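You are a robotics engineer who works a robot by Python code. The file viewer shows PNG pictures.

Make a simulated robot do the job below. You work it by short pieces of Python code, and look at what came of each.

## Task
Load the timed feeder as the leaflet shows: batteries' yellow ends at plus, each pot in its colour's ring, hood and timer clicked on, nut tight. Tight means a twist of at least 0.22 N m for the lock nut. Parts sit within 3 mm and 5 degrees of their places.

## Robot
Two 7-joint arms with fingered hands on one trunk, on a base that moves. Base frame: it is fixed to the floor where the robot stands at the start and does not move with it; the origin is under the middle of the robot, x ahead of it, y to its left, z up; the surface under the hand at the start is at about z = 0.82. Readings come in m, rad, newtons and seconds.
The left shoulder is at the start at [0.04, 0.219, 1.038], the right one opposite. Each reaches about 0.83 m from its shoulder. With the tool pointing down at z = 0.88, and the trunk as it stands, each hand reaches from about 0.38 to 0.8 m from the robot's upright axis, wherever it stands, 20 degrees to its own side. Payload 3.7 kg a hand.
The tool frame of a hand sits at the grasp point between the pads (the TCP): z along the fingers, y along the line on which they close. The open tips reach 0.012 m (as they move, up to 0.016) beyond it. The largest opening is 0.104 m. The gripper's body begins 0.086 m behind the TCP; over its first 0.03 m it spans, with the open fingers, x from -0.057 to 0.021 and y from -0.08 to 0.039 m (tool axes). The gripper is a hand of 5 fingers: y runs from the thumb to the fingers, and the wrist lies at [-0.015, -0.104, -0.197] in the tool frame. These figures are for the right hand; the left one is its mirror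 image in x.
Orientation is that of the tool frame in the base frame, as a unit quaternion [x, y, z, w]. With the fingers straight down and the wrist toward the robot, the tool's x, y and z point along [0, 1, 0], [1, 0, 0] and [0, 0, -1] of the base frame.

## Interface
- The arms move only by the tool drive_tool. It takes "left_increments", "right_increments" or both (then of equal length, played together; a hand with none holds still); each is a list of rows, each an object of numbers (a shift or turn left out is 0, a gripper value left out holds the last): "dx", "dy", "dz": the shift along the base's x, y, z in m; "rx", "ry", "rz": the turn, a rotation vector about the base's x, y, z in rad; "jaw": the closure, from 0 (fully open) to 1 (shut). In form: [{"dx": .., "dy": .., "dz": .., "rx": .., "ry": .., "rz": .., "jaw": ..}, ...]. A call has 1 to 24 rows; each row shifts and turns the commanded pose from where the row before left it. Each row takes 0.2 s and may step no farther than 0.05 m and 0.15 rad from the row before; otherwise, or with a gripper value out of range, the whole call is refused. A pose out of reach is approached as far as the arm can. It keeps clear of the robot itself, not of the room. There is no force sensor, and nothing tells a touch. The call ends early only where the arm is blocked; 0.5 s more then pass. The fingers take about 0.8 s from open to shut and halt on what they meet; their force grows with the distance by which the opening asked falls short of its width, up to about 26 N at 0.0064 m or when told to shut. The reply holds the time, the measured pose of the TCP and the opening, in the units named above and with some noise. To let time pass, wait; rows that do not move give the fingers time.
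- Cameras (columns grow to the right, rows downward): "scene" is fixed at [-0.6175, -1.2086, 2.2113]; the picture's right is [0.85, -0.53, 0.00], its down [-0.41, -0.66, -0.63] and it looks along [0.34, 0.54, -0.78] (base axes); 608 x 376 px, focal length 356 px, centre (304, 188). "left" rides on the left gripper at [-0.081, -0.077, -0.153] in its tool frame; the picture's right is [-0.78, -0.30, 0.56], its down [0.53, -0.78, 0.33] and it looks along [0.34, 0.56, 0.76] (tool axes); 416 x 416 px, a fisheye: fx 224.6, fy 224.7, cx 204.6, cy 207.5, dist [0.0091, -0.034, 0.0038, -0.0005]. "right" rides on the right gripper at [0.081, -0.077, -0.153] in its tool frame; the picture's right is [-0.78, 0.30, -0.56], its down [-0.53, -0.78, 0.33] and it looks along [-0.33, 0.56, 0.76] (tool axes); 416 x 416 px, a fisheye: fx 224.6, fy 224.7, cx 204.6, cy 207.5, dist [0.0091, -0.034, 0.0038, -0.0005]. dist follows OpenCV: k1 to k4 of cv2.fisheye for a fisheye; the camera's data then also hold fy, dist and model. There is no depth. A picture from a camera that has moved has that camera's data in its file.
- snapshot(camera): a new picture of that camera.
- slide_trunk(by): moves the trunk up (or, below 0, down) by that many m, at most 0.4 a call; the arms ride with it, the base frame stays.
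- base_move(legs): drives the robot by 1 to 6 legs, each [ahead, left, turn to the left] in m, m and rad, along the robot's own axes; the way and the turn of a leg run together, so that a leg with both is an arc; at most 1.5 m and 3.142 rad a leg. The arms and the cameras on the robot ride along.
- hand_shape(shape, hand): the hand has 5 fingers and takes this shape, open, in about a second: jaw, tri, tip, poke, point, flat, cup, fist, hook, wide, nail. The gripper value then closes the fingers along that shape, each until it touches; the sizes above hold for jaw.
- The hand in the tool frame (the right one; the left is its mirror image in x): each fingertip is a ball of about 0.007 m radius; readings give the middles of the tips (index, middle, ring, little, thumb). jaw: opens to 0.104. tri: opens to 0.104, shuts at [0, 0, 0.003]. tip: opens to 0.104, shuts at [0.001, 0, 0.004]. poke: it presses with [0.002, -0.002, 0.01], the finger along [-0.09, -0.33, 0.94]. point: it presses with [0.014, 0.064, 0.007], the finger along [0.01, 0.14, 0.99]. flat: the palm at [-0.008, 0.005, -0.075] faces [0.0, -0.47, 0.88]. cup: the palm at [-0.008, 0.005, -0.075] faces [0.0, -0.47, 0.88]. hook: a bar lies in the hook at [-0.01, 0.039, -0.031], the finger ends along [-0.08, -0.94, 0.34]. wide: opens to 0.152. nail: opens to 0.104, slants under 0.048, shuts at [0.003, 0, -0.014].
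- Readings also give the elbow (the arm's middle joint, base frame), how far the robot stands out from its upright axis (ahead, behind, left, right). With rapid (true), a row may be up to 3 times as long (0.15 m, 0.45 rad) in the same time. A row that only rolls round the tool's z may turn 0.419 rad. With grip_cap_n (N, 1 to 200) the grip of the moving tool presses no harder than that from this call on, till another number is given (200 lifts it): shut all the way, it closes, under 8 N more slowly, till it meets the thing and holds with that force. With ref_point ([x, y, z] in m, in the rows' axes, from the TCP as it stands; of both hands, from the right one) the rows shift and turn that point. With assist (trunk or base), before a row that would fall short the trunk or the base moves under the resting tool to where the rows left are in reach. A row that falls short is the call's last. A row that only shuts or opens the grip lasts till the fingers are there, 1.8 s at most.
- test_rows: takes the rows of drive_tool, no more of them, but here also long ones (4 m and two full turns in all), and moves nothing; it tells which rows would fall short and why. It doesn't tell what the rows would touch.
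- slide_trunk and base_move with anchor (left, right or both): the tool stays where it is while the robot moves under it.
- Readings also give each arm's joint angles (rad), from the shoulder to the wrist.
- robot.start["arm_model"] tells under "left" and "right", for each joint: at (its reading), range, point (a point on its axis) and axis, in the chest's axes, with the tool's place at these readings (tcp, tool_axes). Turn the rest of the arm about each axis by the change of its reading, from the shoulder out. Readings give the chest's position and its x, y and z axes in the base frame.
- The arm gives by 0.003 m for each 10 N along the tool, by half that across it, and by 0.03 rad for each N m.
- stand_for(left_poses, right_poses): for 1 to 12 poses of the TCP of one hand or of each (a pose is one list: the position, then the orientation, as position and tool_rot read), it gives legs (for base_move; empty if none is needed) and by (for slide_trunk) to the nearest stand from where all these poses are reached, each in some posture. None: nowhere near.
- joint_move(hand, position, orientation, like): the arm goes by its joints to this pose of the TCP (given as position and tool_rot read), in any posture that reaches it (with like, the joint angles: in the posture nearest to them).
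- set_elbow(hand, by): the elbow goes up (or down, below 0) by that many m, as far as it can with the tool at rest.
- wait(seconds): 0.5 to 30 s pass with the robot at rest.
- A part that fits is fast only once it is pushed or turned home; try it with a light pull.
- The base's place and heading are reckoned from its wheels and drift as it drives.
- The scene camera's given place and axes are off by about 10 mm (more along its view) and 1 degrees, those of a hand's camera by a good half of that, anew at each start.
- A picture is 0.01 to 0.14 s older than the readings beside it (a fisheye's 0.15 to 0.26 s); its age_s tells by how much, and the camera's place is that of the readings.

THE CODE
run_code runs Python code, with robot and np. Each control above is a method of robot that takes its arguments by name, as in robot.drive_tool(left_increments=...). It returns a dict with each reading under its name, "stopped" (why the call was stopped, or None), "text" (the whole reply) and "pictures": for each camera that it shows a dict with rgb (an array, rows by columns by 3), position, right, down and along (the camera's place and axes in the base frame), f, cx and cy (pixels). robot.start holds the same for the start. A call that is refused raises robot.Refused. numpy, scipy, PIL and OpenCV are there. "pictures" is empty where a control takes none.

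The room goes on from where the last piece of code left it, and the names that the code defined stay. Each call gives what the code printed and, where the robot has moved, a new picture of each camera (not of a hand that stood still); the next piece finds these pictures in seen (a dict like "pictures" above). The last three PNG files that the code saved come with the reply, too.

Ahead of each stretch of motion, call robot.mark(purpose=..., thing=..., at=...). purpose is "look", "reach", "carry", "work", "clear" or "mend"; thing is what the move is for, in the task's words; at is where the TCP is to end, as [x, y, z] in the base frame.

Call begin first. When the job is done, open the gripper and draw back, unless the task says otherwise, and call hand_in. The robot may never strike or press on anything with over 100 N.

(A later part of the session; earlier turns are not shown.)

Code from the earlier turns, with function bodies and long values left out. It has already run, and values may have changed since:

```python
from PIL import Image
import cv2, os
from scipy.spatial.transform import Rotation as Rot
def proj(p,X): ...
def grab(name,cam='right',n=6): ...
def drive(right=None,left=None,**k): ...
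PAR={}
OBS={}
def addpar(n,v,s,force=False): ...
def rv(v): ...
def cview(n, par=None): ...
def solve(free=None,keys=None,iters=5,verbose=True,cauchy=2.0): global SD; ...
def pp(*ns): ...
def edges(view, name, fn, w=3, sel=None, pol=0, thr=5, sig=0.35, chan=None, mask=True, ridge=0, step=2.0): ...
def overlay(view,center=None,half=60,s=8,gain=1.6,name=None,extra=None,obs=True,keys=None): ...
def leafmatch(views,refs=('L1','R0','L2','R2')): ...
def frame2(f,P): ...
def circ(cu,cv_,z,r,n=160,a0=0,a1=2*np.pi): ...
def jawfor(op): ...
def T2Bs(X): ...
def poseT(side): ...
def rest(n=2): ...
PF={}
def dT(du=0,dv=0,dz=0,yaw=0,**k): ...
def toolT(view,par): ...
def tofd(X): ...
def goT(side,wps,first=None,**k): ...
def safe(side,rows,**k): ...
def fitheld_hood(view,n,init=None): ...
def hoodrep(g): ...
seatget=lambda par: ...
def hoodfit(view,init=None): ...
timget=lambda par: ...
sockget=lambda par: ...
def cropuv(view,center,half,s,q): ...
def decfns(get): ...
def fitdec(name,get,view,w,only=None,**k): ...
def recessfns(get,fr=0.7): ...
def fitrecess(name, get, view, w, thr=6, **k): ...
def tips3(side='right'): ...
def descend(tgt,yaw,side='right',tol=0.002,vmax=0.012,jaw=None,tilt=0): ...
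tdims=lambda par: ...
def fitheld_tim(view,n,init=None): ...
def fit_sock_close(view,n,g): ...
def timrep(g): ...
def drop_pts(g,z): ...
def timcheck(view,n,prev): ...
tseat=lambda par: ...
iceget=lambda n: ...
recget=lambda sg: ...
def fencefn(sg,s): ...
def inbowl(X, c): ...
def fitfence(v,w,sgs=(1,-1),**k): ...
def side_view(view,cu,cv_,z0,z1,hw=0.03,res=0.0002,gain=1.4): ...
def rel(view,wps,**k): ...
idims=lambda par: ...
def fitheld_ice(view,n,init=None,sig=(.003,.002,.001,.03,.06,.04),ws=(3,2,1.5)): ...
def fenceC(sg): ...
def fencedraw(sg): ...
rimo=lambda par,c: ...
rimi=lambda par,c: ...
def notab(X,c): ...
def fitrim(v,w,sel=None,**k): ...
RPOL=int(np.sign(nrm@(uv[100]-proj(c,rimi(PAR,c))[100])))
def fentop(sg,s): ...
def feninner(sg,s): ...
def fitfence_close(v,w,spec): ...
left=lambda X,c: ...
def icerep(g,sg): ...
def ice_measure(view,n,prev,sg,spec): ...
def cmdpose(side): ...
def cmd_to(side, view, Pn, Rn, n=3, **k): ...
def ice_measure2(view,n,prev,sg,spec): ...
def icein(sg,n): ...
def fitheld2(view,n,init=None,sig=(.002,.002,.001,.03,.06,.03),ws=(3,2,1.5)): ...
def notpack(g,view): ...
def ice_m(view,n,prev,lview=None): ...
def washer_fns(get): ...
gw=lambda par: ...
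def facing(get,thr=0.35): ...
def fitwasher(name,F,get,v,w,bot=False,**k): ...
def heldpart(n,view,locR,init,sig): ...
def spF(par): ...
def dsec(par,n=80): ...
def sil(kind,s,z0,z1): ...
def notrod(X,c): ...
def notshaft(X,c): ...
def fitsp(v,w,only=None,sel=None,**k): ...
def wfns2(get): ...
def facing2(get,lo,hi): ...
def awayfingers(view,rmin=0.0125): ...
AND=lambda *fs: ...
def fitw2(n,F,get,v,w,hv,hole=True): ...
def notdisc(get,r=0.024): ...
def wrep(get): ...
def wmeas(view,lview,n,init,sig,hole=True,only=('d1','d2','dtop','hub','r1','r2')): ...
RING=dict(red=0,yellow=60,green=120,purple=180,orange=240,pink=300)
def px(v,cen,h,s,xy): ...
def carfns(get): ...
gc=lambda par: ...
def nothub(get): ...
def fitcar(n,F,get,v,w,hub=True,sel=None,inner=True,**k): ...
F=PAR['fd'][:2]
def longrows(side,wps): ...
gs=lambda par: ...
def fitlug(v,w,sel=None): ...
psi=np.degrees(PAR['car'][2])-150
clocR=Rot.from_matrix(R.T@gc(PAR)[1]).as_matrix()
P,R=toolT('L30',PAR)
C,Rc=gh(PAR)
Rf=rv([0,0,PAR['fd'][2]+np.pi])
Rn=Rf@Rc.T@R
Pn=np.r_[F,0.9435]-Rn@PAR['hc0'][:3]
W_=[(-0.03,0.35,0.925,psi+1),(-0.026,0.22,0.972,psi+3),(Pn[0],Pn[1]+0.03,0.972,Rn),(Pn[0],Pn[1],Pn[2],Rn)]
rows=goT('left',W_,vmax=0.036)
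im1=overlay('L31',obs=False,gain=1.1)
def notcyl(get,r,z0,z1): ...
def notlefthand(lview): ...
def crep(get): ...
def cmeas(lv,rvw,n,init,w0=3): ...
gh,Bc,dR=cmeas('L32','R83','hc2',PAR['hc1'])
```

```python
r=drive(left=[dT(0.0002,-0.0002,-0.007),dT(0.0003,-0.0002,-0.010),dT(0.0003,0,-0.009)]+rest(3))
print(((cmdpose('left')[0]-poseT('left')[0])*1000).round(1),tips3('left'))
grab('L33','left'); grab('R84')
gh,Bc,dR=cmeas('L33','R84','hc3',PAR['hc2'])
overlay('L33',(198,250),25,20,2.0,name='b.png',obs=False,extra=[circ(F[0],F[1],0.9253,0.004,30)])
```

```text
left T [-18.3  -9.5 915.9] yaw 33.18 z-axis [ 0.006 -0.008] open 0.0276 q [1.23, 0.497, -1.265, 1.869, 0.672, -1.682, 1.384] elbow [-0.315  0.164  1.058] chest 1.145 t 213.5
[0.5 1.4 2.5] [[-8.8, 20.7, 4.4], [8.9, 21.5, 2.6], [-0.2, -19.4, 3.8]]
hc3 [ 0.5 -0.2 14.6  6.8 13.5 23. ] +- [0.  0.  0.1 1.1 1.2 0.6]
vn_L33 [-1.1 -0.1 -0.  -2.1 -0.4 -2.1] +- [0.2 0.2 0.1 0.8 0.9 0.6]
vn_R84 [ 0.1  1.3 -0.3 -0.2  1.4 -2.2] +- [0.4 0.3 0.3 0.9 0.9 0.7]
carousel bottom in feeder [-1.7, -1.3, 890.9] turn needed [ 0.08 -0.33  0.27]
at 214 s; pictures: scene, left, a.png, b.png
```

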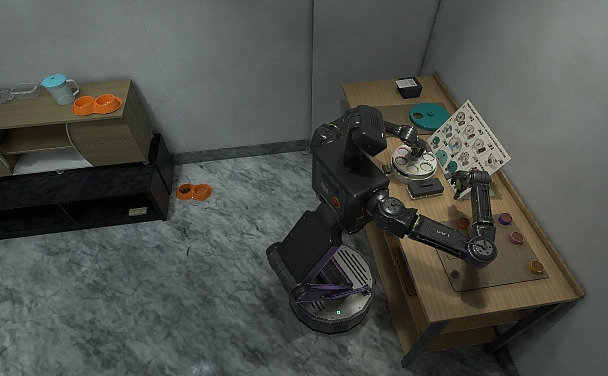

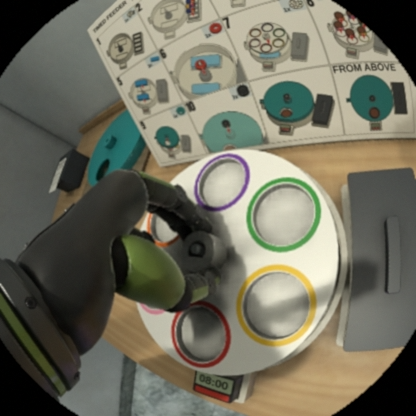

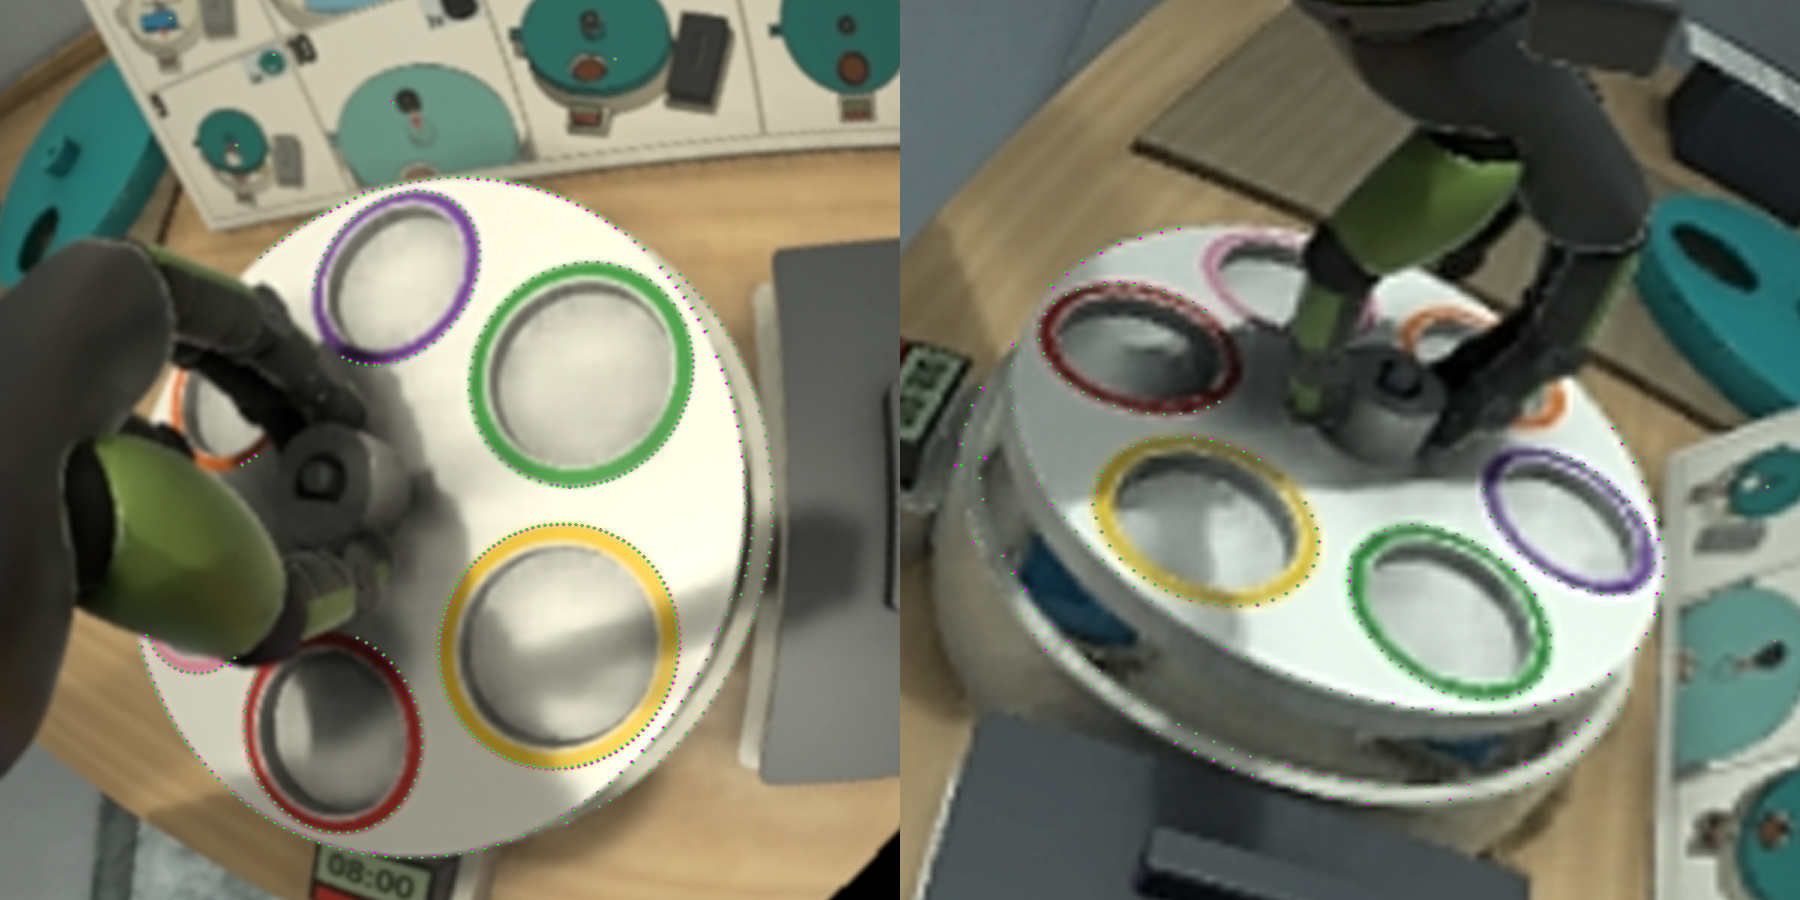

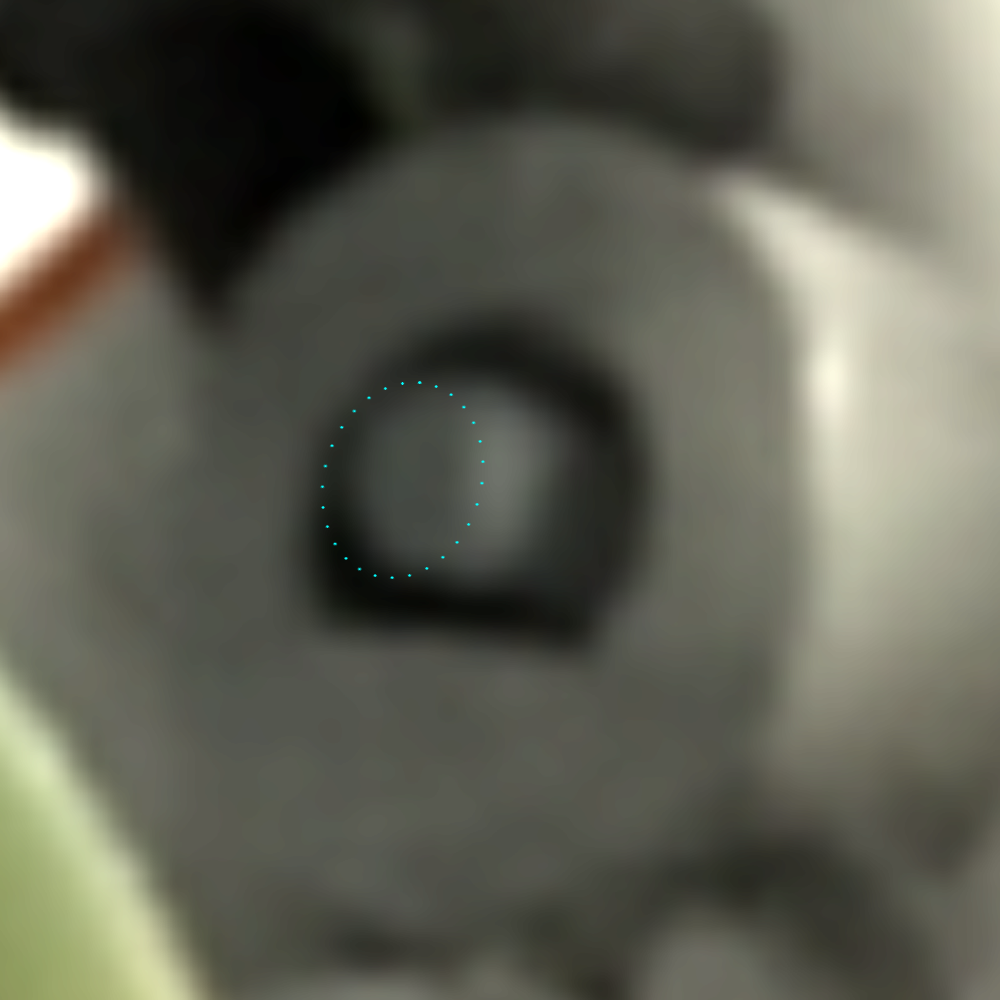

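```python
r=drive(left=[dT(0.0016,0.0009,-0.0008,yaw=0.2)]+rest(3))
print(((cmdpose('left')[0]-poseT('left')[0])*1000).round(1),tips3('left'))
grab('L34','left'); grab('R85')
gh,Bc,dR=cmeas('L34','R85','hc4',PAR['hc3'])
overlay('L34',(198,250),25,20,2.0,name='b.png',obs=False,extra=[circ(F[0],F[1],0.9253,0.004,30)])
```

```text
left T [-16.2  -7.5 914.9] yaw 33.54 z-axis [ 0.0149 -0.0116] open 0.0276 q [1.23, 0.499, -1.264, 1.866, 0.665, -1.681, 1.389] elbow [-0.307  0.164  1.055] chest 1.145 t 214.4
[-0.1  0.4  2.7] [[-8.8, 20.7, 4.4], [8.9, 21.5, 2.6], [-0.2, -19.4, 3.8]]
hc4 [ 0.5 -0.2 14.6  6.8 16.8 23.2] +- [0.  0.  0.1 1.1 1.2 0.6]
vn_L34 [-1.3 -0.3 -0.9 -3.3 -1.6 -2.8] +- [0.2 0.2 0.1 0.8 0.9 0.6]
vn_R85 [ 0.1  1.3 -0.3 -0.4  1.5 -2.3] +- [0.4 0.3 0.3 0.9 0.9 0.7]
carousel bottom in feeder [0.3, 0.4, 890.8] turn needed [ 0.09  0.04 -0.17]
at 214 s; pictures: scene, a.png, b.png
```

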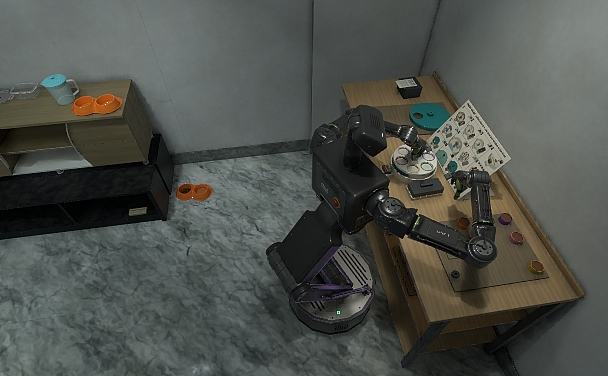

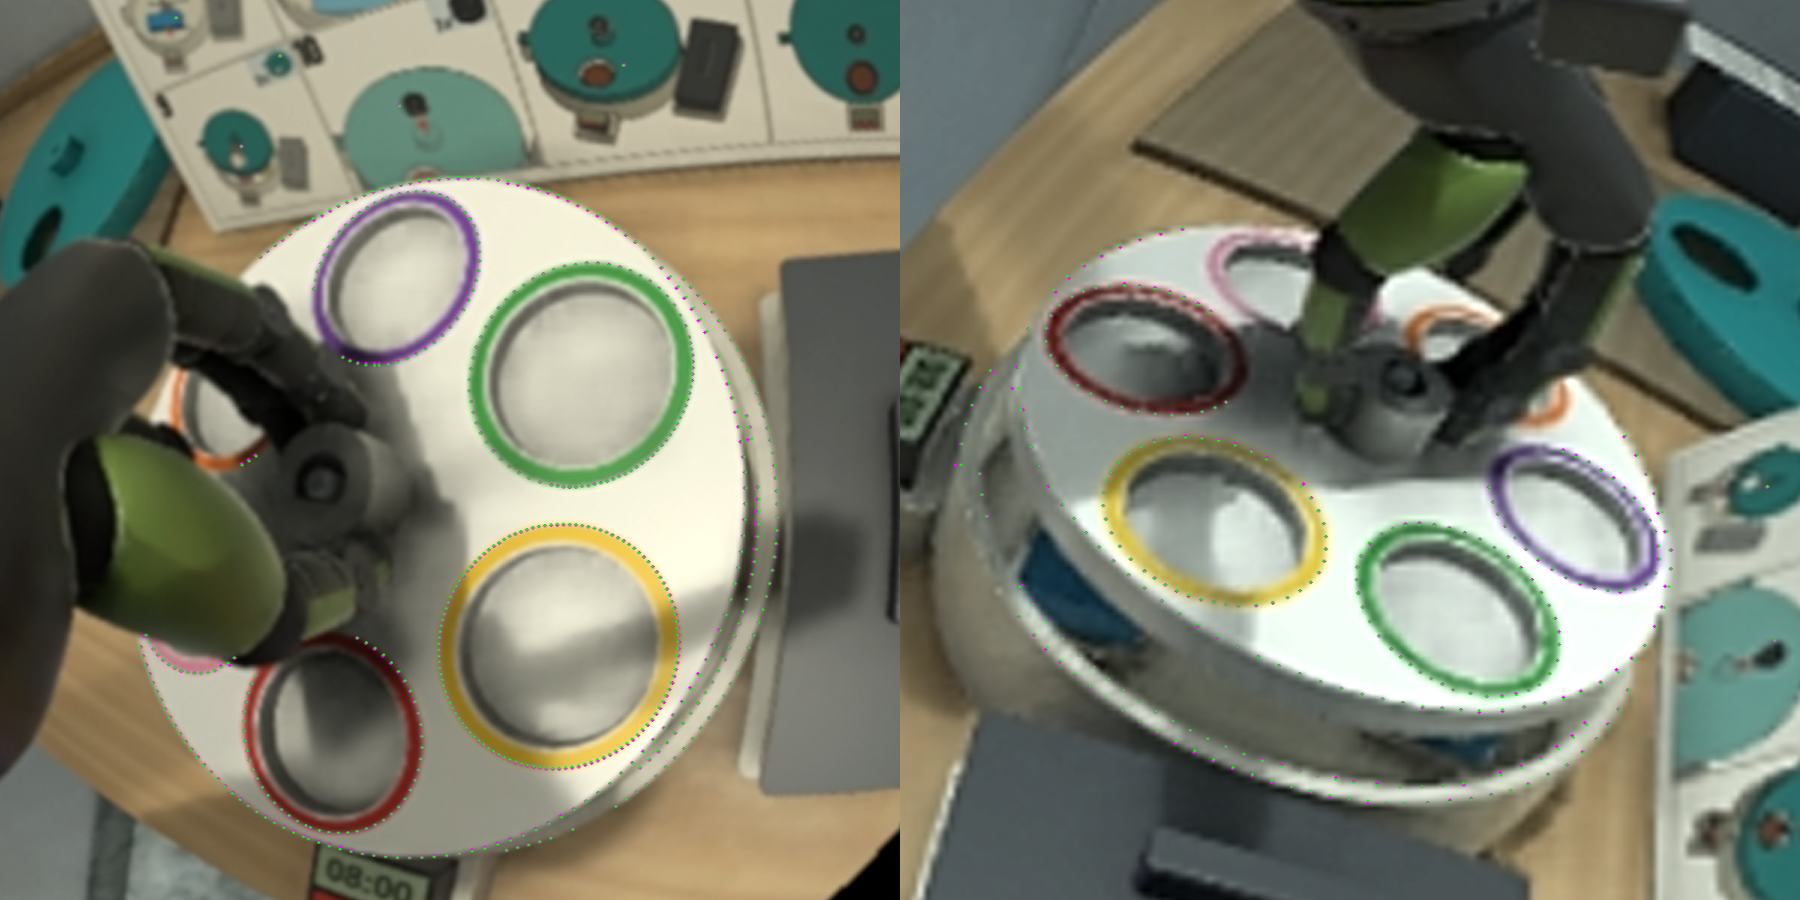

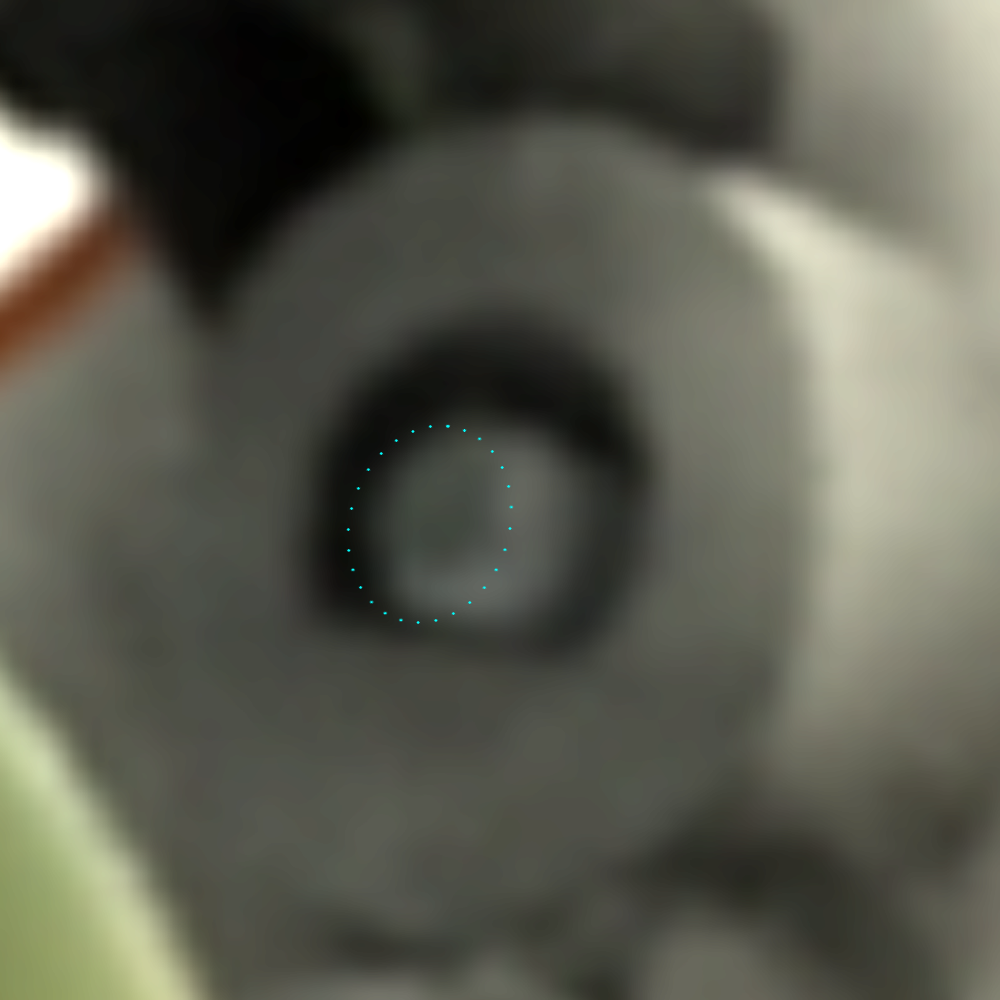

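```python
r=drive(left=[dT(-0.0003,-0.0003,-0.003),dT(0,0,-0.003),dT(0,0,-0.003)]+rest(3))
print(((cmdpose('left')[0]-poseT('left')[0])*1000).round(1),tips3('left'))
grab('L35','left'); grab('R86')
gh,Bc,dR=cmeas('L35','R86','hc5',PAR['hc4'],w0=4)
```

```text
left T [-16.7  -7.6 907.1] yaw 33.67 z-axis [ 0.0115 -0.0108] open 0.0276 q [1.216, 0.496, -1.272, 1.857, 0.651, -1.669, 1.391] elbow [-0.312  0.162  1.052] chest 1.145 t 215.7
[0.1 0.  1.5] [[-8.8, 20.7, 4.4], [8.9, 21.5, 2.6], [-0.2, -19.4, 3.8]]
hc5 [ 0.6 -0.2 14.7  9.  21.8 23.8] +- [0.  0.  0.1 1.1 1.2 0.6]
vn_L35 [-0.4 -0.6 -0.6 -2.3 -0.7 -0.8] +- [0.2 0.2 0.1 0.8 0.9 0.6]
vn_R86 [ 0.   1.1 -0.4 -0.5  1.6 -2.2] +- [0.4 0.3 0.3 0.9 0.9 0.7]
carousel bottom in feeder [0.4, -0.1, 882.4] turn needed [-0.12 -0.44 -0.13]
at 216 s; pictures: scene, left, a.png
```

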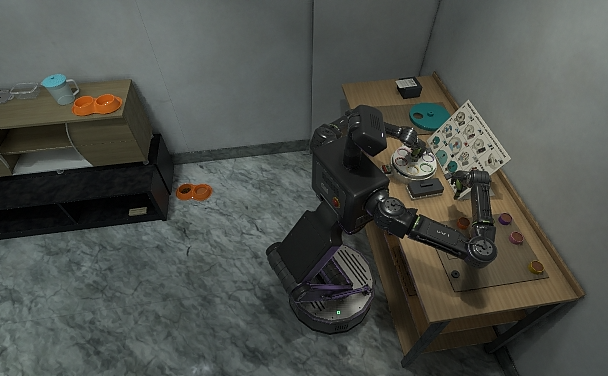

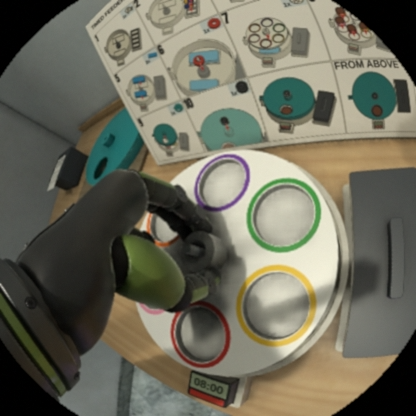

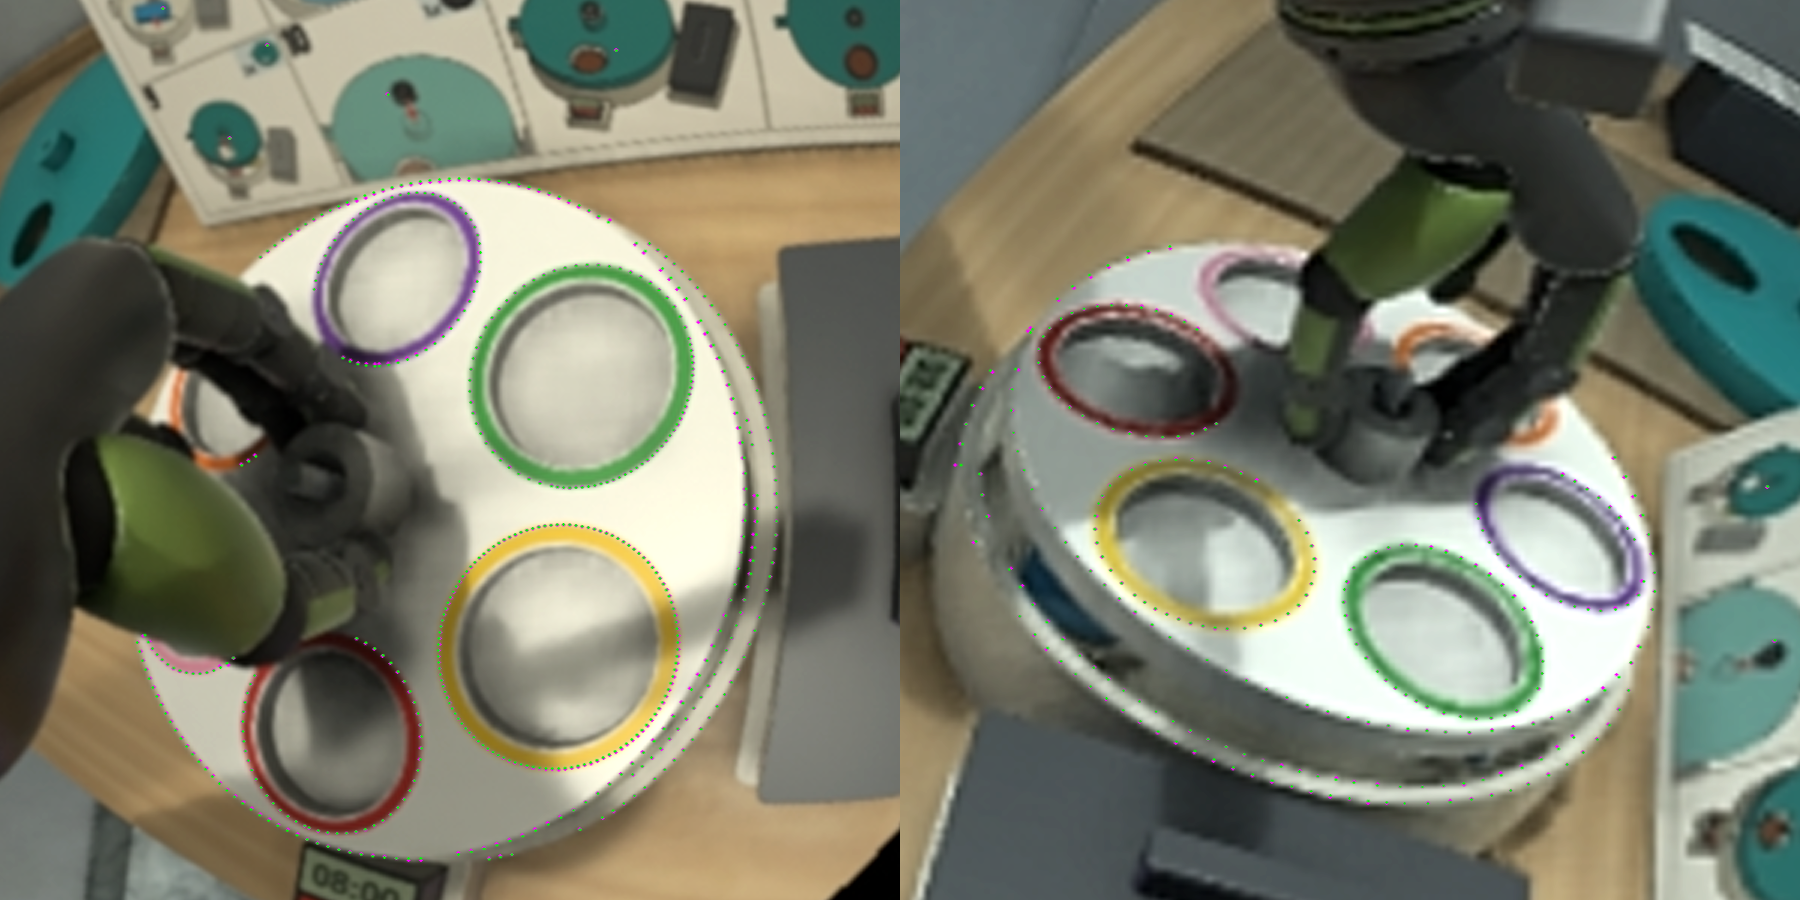

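```python
r=drive(left=[dT(-0.0002,0.0001,-0.005),dT(0,0.0002,-0.007),dT(0,0.0002,-0.007),dT(0,0,-0.005),dT(0,0,-0.0035)]+rest(3))
print(((cmdpose('left')[0]-poseT('left')[0])*1000).round(1),tips3('left'))
grab('L36','left'); grab('R87')
gh,Bc,dR=cmeas('L36','R87','hc6',PAR['hc5'],w0=4)
```

```text
left T [-16.3  -6.7 881.8] yaw 33.52 z-axis [ 0.0121 -0.0098] open 0.0273 q [1.169, 0.499, -1.295, 1.841, 0.602, -1.621, 1.4] elbow [-0.317  0.161  1.038] chest 1.1458 t 217.4
[-0.7 -0.4 -0.7] [[-8.6, 20.4, 4.3], [9.3, 21.2, 3.3], [1.1, -20.7, 3.4]]
hc6 [ 0.7 -0.9 14.2  3.3 14.6 27.8] +- [0.  0.  0.1 1.2 1.3 0.6]
vn_L36 [-1.1 -1.4 -1.5 -3.7  0.2 -2.4] +- [0.2 0.2 0.1 0.7 1.  0.5]
vn_R87 [ 0.3  1.4 -0.6  0.  -0.2 -1.3] +- [0.4 0.4 0.3 0.9 0.8 0.6]
carousel bottom in feeder [0.3, 0.3, 858.6] turn needed [0.07 0.08 0.14]
at 217 s; pictures: scene, left, a.png
```

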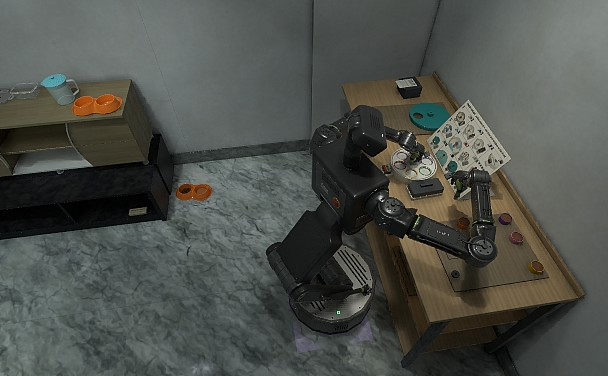

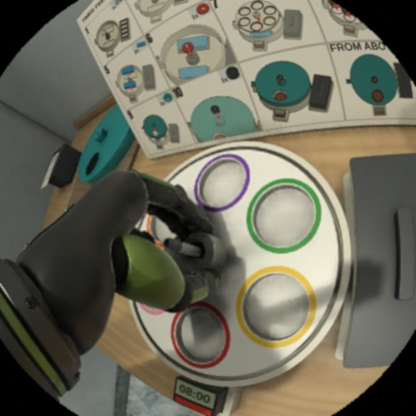

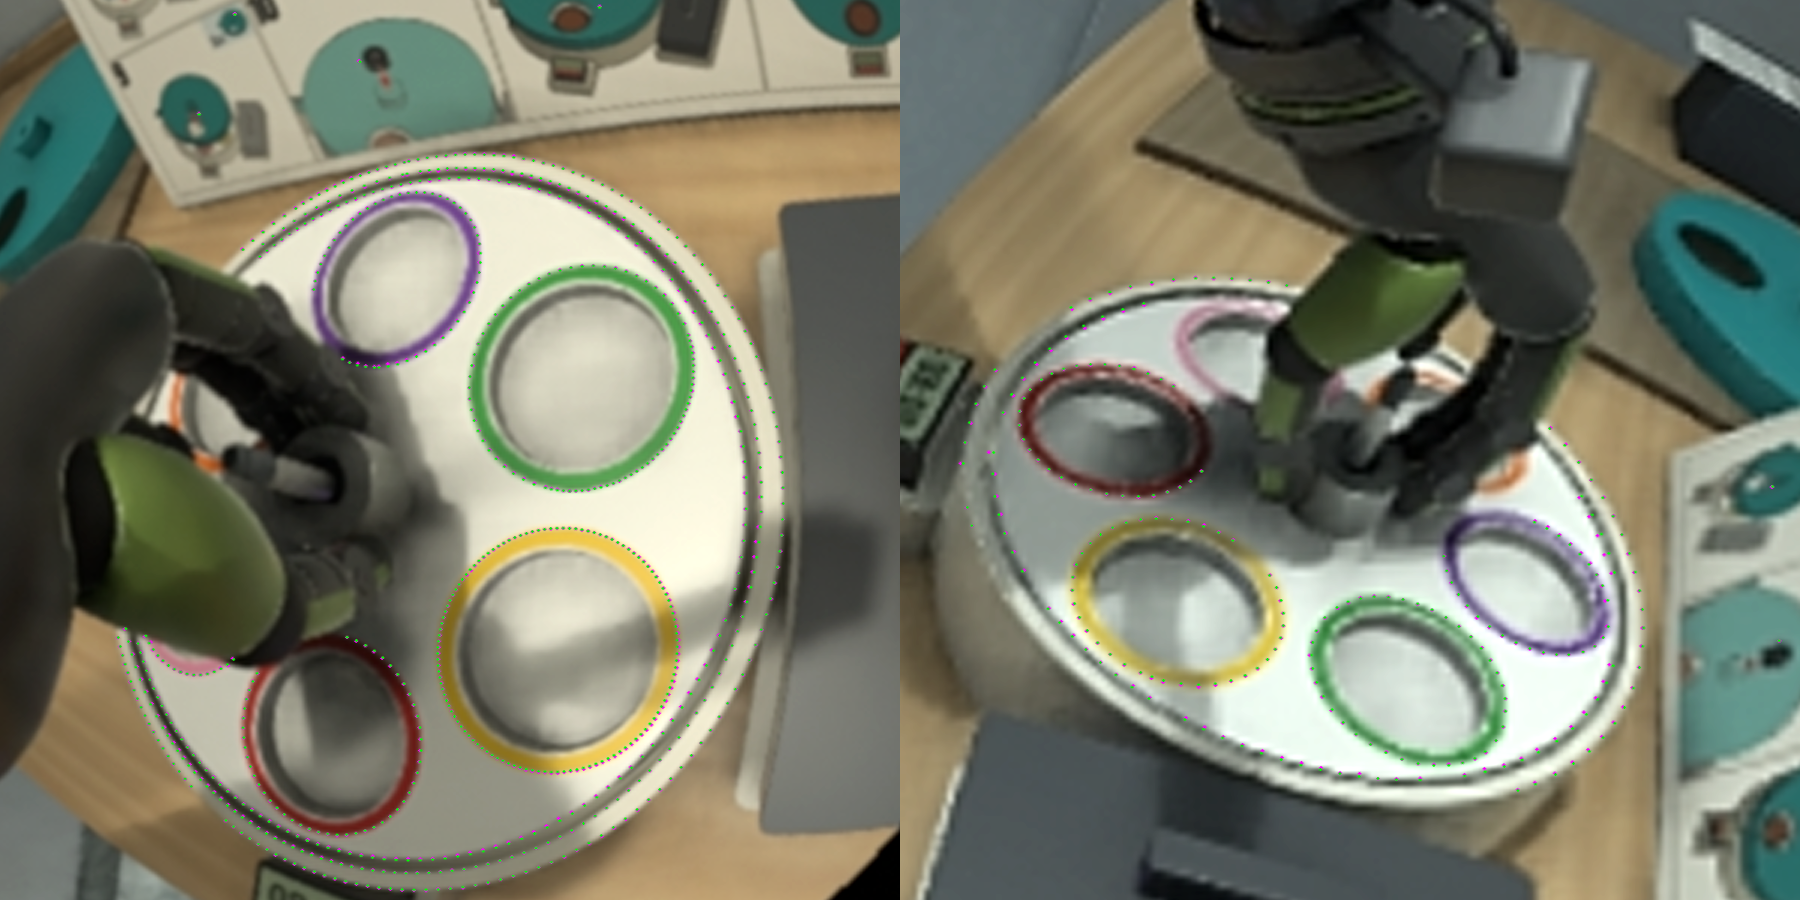

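```python
P0=poseT('left')[0]
robot.mark(purpose='clear',thing='carousel',at=T2Bs([-0.06,0.27,1.01]).tolist())
r=drive(left=[{'jaw':jawfor(0.046)}])
rl=goT('left',[(P0[0],P0[1],0.915,33),(P0[0],P0[1]+0.002,0.955,32),(-0.035,0.12,0.995,8),(-0.06,0.27,1.01,-20)],vmax=0.042,jaw={5:jawfor(0.06)})
O=PAR['pot_orange'][:2]; print(O)
rr=goT('right',[(0.075,-0.35,0.95,58),(O[0],O[1],0.90,50),(O[0],O[1],0.882,50)],vmax=0.02,jaw={0:jawfor(0.064)})
print(len(rl),len(rr)); rr=[{'dx':0.0}]*(len(rl)-len(rr))+rr
t=robot.test_rows(left_increments=rl,right_increments=rr); print(t['text'][:100])
if 'every row is in reach' in t['text']:
    r=drive(left=rl+rest(2),right=rr+rest(2))
    grab('L37','left'); grab('R88')
    overlay('L37',np.r_[F,0.87],80,7,1.1,name='a.png',obs=False); overlay('R88',name='b.png',obs=False,gain=1.3,extra=[f(PAR,cview('R88'))[::3] for f in PF['orange'].values()])
```

```text
left T [-16.1  -6.  880.4] yaw 33.68 z-axis [ 0.0104 -0.0076] open 0.0471 q [1.166, 0.499, -1.297, 1.838, 0.599, -1.62, 1.4] elbow [-0.316  0.163  1.04 ] chest 1.1457 t 218.9
[ 0.08828494 -0.37833235]
11 10
every row is in reach
left fingertips at the last pose, as now bent (base frame): [[0.591, -0.18, 1.
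right T [  89.1 -377.   880. ] yaw 49.93 z-axis [-0.0017  0.0007] open 0.0646 q [1.244, 1.276, -1.421, 1.915, 1.299, -0.81, 0.213] elbow [-0.138 -0.706  1.117] chest 1.15 t 222.1
left T [ -58.   268.  1011.7] yaw -19.99 z-axis [-0.0047 -0.0009] open 0.0585 q [1.328, 0.922, -0.913, 1.187, 1.585, -1.386, -0.548] elbow [-0.416  0.233  1.115] chest 1.15 t 222.1
at 222 s; pictures: scene, right, left, a.png, b.png
```

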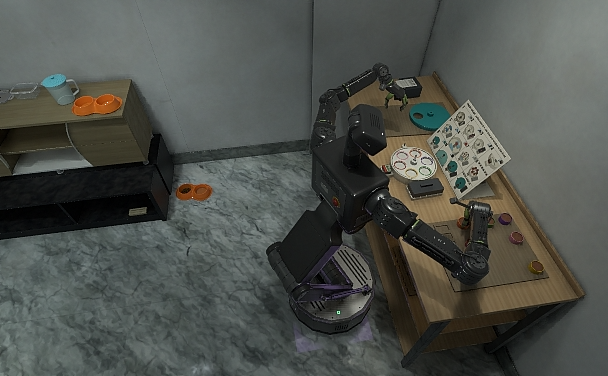

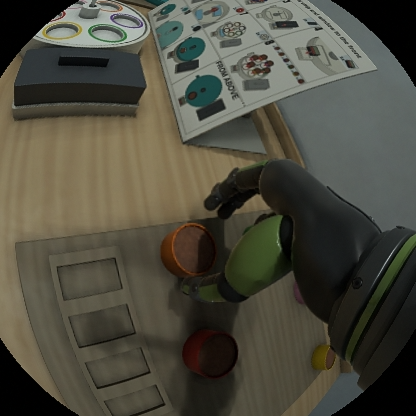

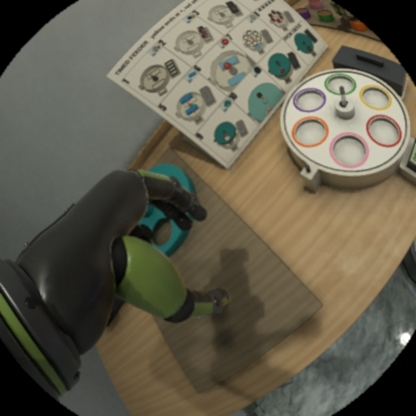

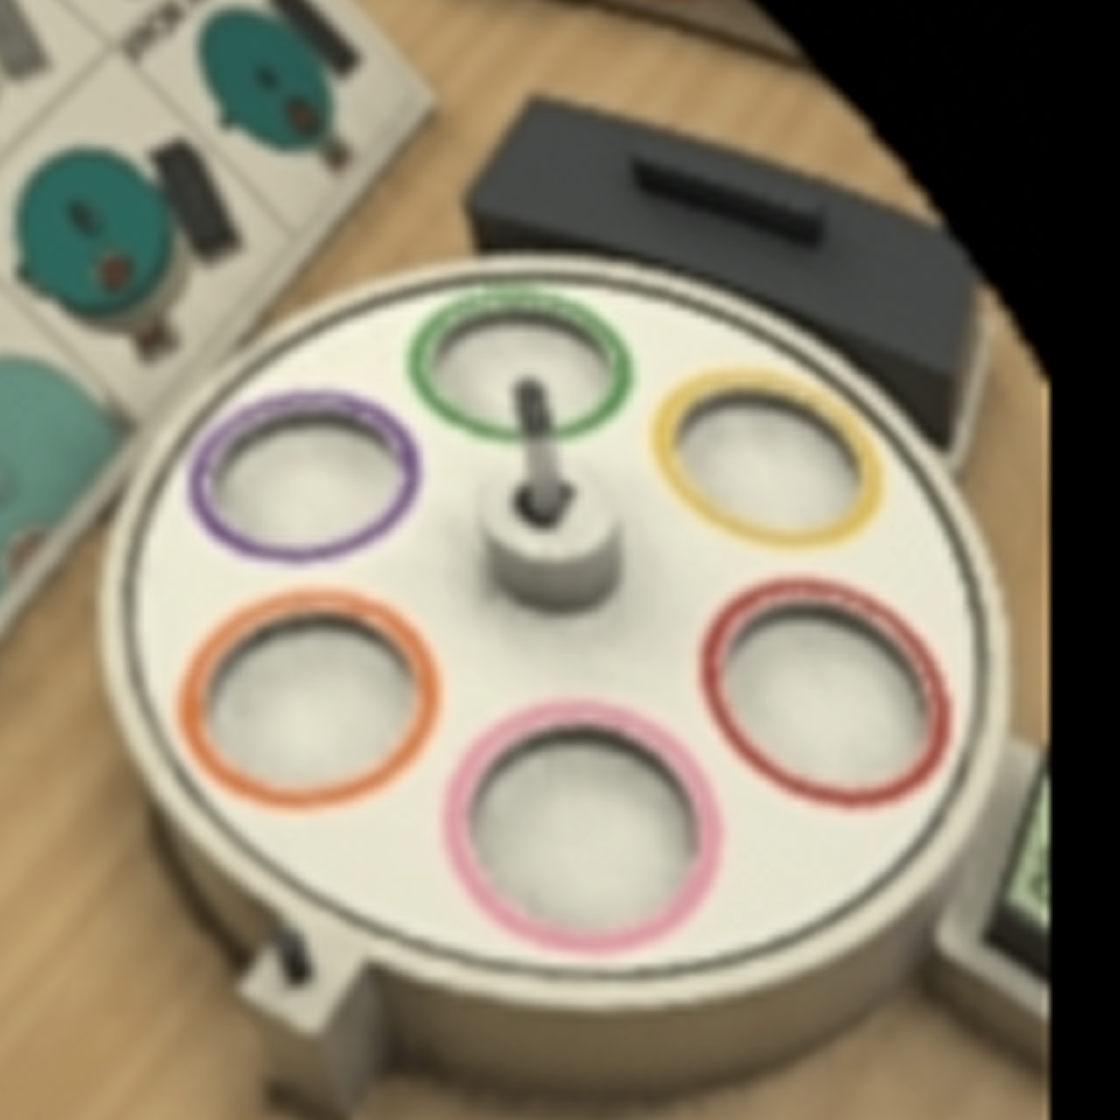

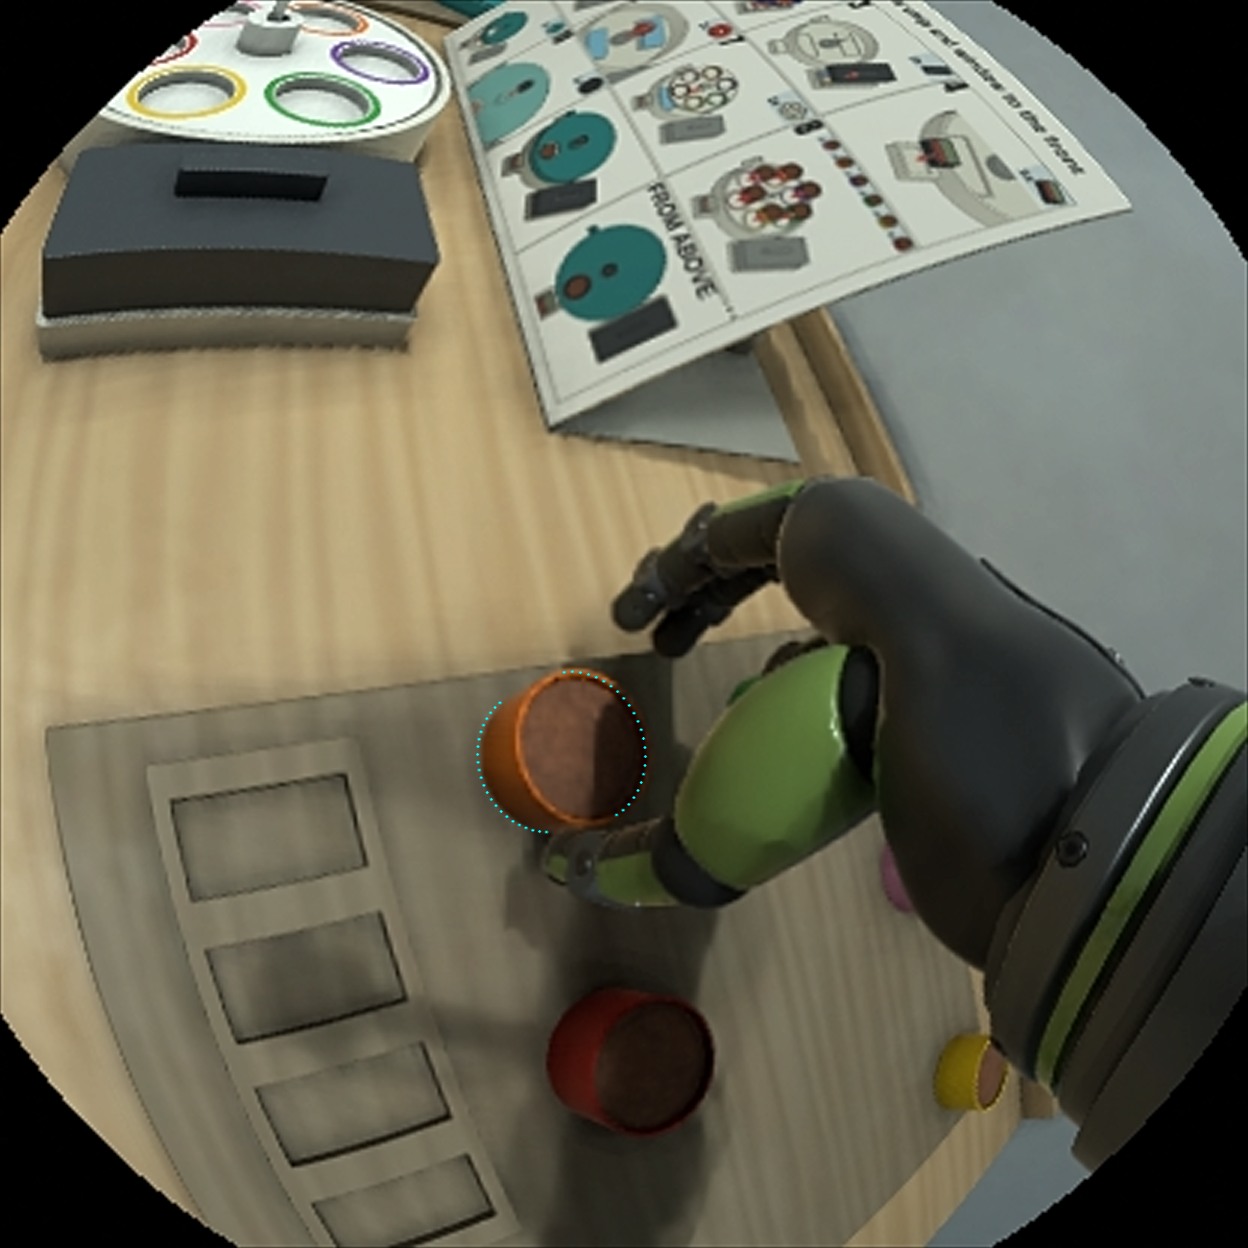

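```python
OBS.clear()
addpar('cs',[0,0,0,0.869,0,0],[.001,.001,.03,.003,.01,.01],force=True)
gcs=lambda par:(frame2(par['fd'],[par['cs'][0],par['cs'][1],par['cs'][3]]),rv([par['cs'][4],par['cs'][5],0])@rv([0,0,par['fd'][2]+np.pi+par['cs'][2]]))
SF=carfns(gcs)
for w in (3,2,1.5,1.2):
    for v in ('L37','R88'):
        fitcar('cs',SF,gcs,v,min(w,2),hub=False); OBS.pop((v,'cstop'),None); leafmatch([v])
    edges('L37','rimo',rimo,w=min(w,2),pol=-RPOL,thr=10,sel=notab,step=3); fitlug('L37',min(w,2))
    solve(free=lambda m:m in('cs','vn_L37','vn_R88'),verbose=False)
pp('cs','vn_L37','vn_R88')
# well radius and depth from the close left views
OBS.clear(); addpar('well',[0.0258,0.008],[.001,.003],force=True)
def wellfn(get,k,deep):
    a=np.radians(RING[k])
    def f(par,c):
        C,R=get(par); return C+circ(par['cd'][0]*np.cos(a),par['cd'][0]*np.sin(a),-deep*par['well'][1],par['well'][0],120)@R.T
    return f
def wellget(get,k):
    a=np.radians(RING[k]); return lambda par:(get(par)[0]+get(par)[1]@np.array([par['cd'][0]*np.cos(a),par['cd'][0]*np.sin(a),0]),get(par)[1])
def hp(n,view):
    def get(par):
        P,R=toolT(view,par); h=par[n]; return P+R@h[:3],R@rv(h[3:])@clocR
    return get
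for w in (2,1.5,1):
    for v,n in (('L31','hc1'),('L33','hc3'),('L36','hc6')):
        gg=hp(n,v)
        for k in ('green','purple','yellow','red'):
            edges(v,'wt'+k,wellfn(gg,k,0),w=min(w,1.2),thr=8,step=2,sel=facing2(wellget(gg,k),-2,-0.5),chan=[.33,.33,.33],pol=RPOL*1)
            edges(v,'wb'+k,wellfn(gg,k,1),w=w,thr=5,step=2,sel=facing2(wellget(gg,k),-2,-0.7),chan=[.33,.33,.33],pol=-RPOL)
    solve(free=lambda m:m=='well',verbose=False)
pp('well'); overlay('L33',(260,225),70,8,1.0,name='a.png')
# pot
OBS.clear(); addpar('pq',[0.0248,0.0248,0.026,0.0232],[.001,.001,.002,.001],force=True)  # r top, r bottom, height, r inner
def potfns(get):
    def T(par,X): C,R=get(par); return C+X@R.T
    return dict(top=lambda par,c:T(par,circ(0,0,0,par['pq'][0],160)),bot=lambda par,c:T(par,circ(0,0,-par['pq'][2],par['pq'][1],160)),mid=lambda par,c:T(par,circ(0,0,0,(par['pq'][0]+par['pq'][3])/2,160)))
potget=lambda k:(lambda par:(np.r_[par['pot_'+k][:2],par['potz'][0]],np.eye(3)))
addpar('potz',[0.8578],[.001],force=True)
def fitp(n,get,v,w,sel=None,bot=True,**k):
    Fp=potfns(get); ex=[sel] if sel else []
    edges(v,n+'top',Fp['top'],w=w,thr=5,step=1.5,sel=AND(facing2(get,-2,-0.05),*ex),**k)
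    if bot: edges(v,n+'bot',Fp['bot'],w=w,thr=5,step=1.5,sel=AND(facing2(get,0.3,2),*ex),**k)
    edges(v,n+'mid',Fp['mid'],w=min(w,1.5),thr=4,ridge=1,step=1.5,sel=AND(facing2(get,0.1,2),*ex),**k)
PV={'yellow':['R64','R65','R66'],'pink':['R72','R73','R74','R75'],'orange':['R88','R81'],'red':['R88','R64']}
for k in RING: addpar('pot_'+k,PAR['pot_'+k].copy(),[.003,.003],force=True)
for w in (4,2.5,1.5,1.2):
    for k,vs in PV.items():
        for v in vs: fitp('p'+k,potget(k),v,w)
    solve(free=lambda m:m.startswith('pot_') or (w<2 and m in('pq','potz')),verbose=False)
pp('pq','potz',*['pot_'+k for k in RING])
ims=[overlay(v,potget(k)(PAR)[0],45,6,1.8) for k,v in [('yellow','R65'),('pink','R74'),('orange','R88'),('red','R88')]]
Image.fromarray(np.vstack([np.hstack(ims[:2]),np.hstack(ims[2:])])).save('b.png')
```

```text
cs [ 4.000e-01  7.000e-01 -4.600e+00  8.694e+02  4.000e-01 -3.700e+00] +- [0.1 0.2 1.3 0.2 1.7 1.9]
vn_L37 [ 0.5 -0.6 -0.1  0.5  0.8  1.4] +- [0.4 0.3 0.3 0.8 0.8 0.6]
vn_R88 [-0.4  0.1 -0.5  0.8 -0.3 -0.7] +- [0.4 0.3 0.4 1.  1.1 0.9]
well [25.   7.5] +- [0.  0.1]
pq [23.4 24.4 27.8 24.7] +- [0.  0.1 0.2 0.1]
potz [858.9] +- [0.1]
pot_red [  80.2 -486.3] +- [0.1 0.1]
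pot_yellow [ 291.5 -631. ] +- [0.  0.1]
pot_green [ 203.1 -389.9] +- 
pot_purple [ 288.6 -387.1] +- 
pot_orange [  88.5 -378.7] +- [0.1 0.1]
pot_pink [ 283.5 -487.3] +- [0. 0.]
at 222 s; pictures: a.png, b.png
```

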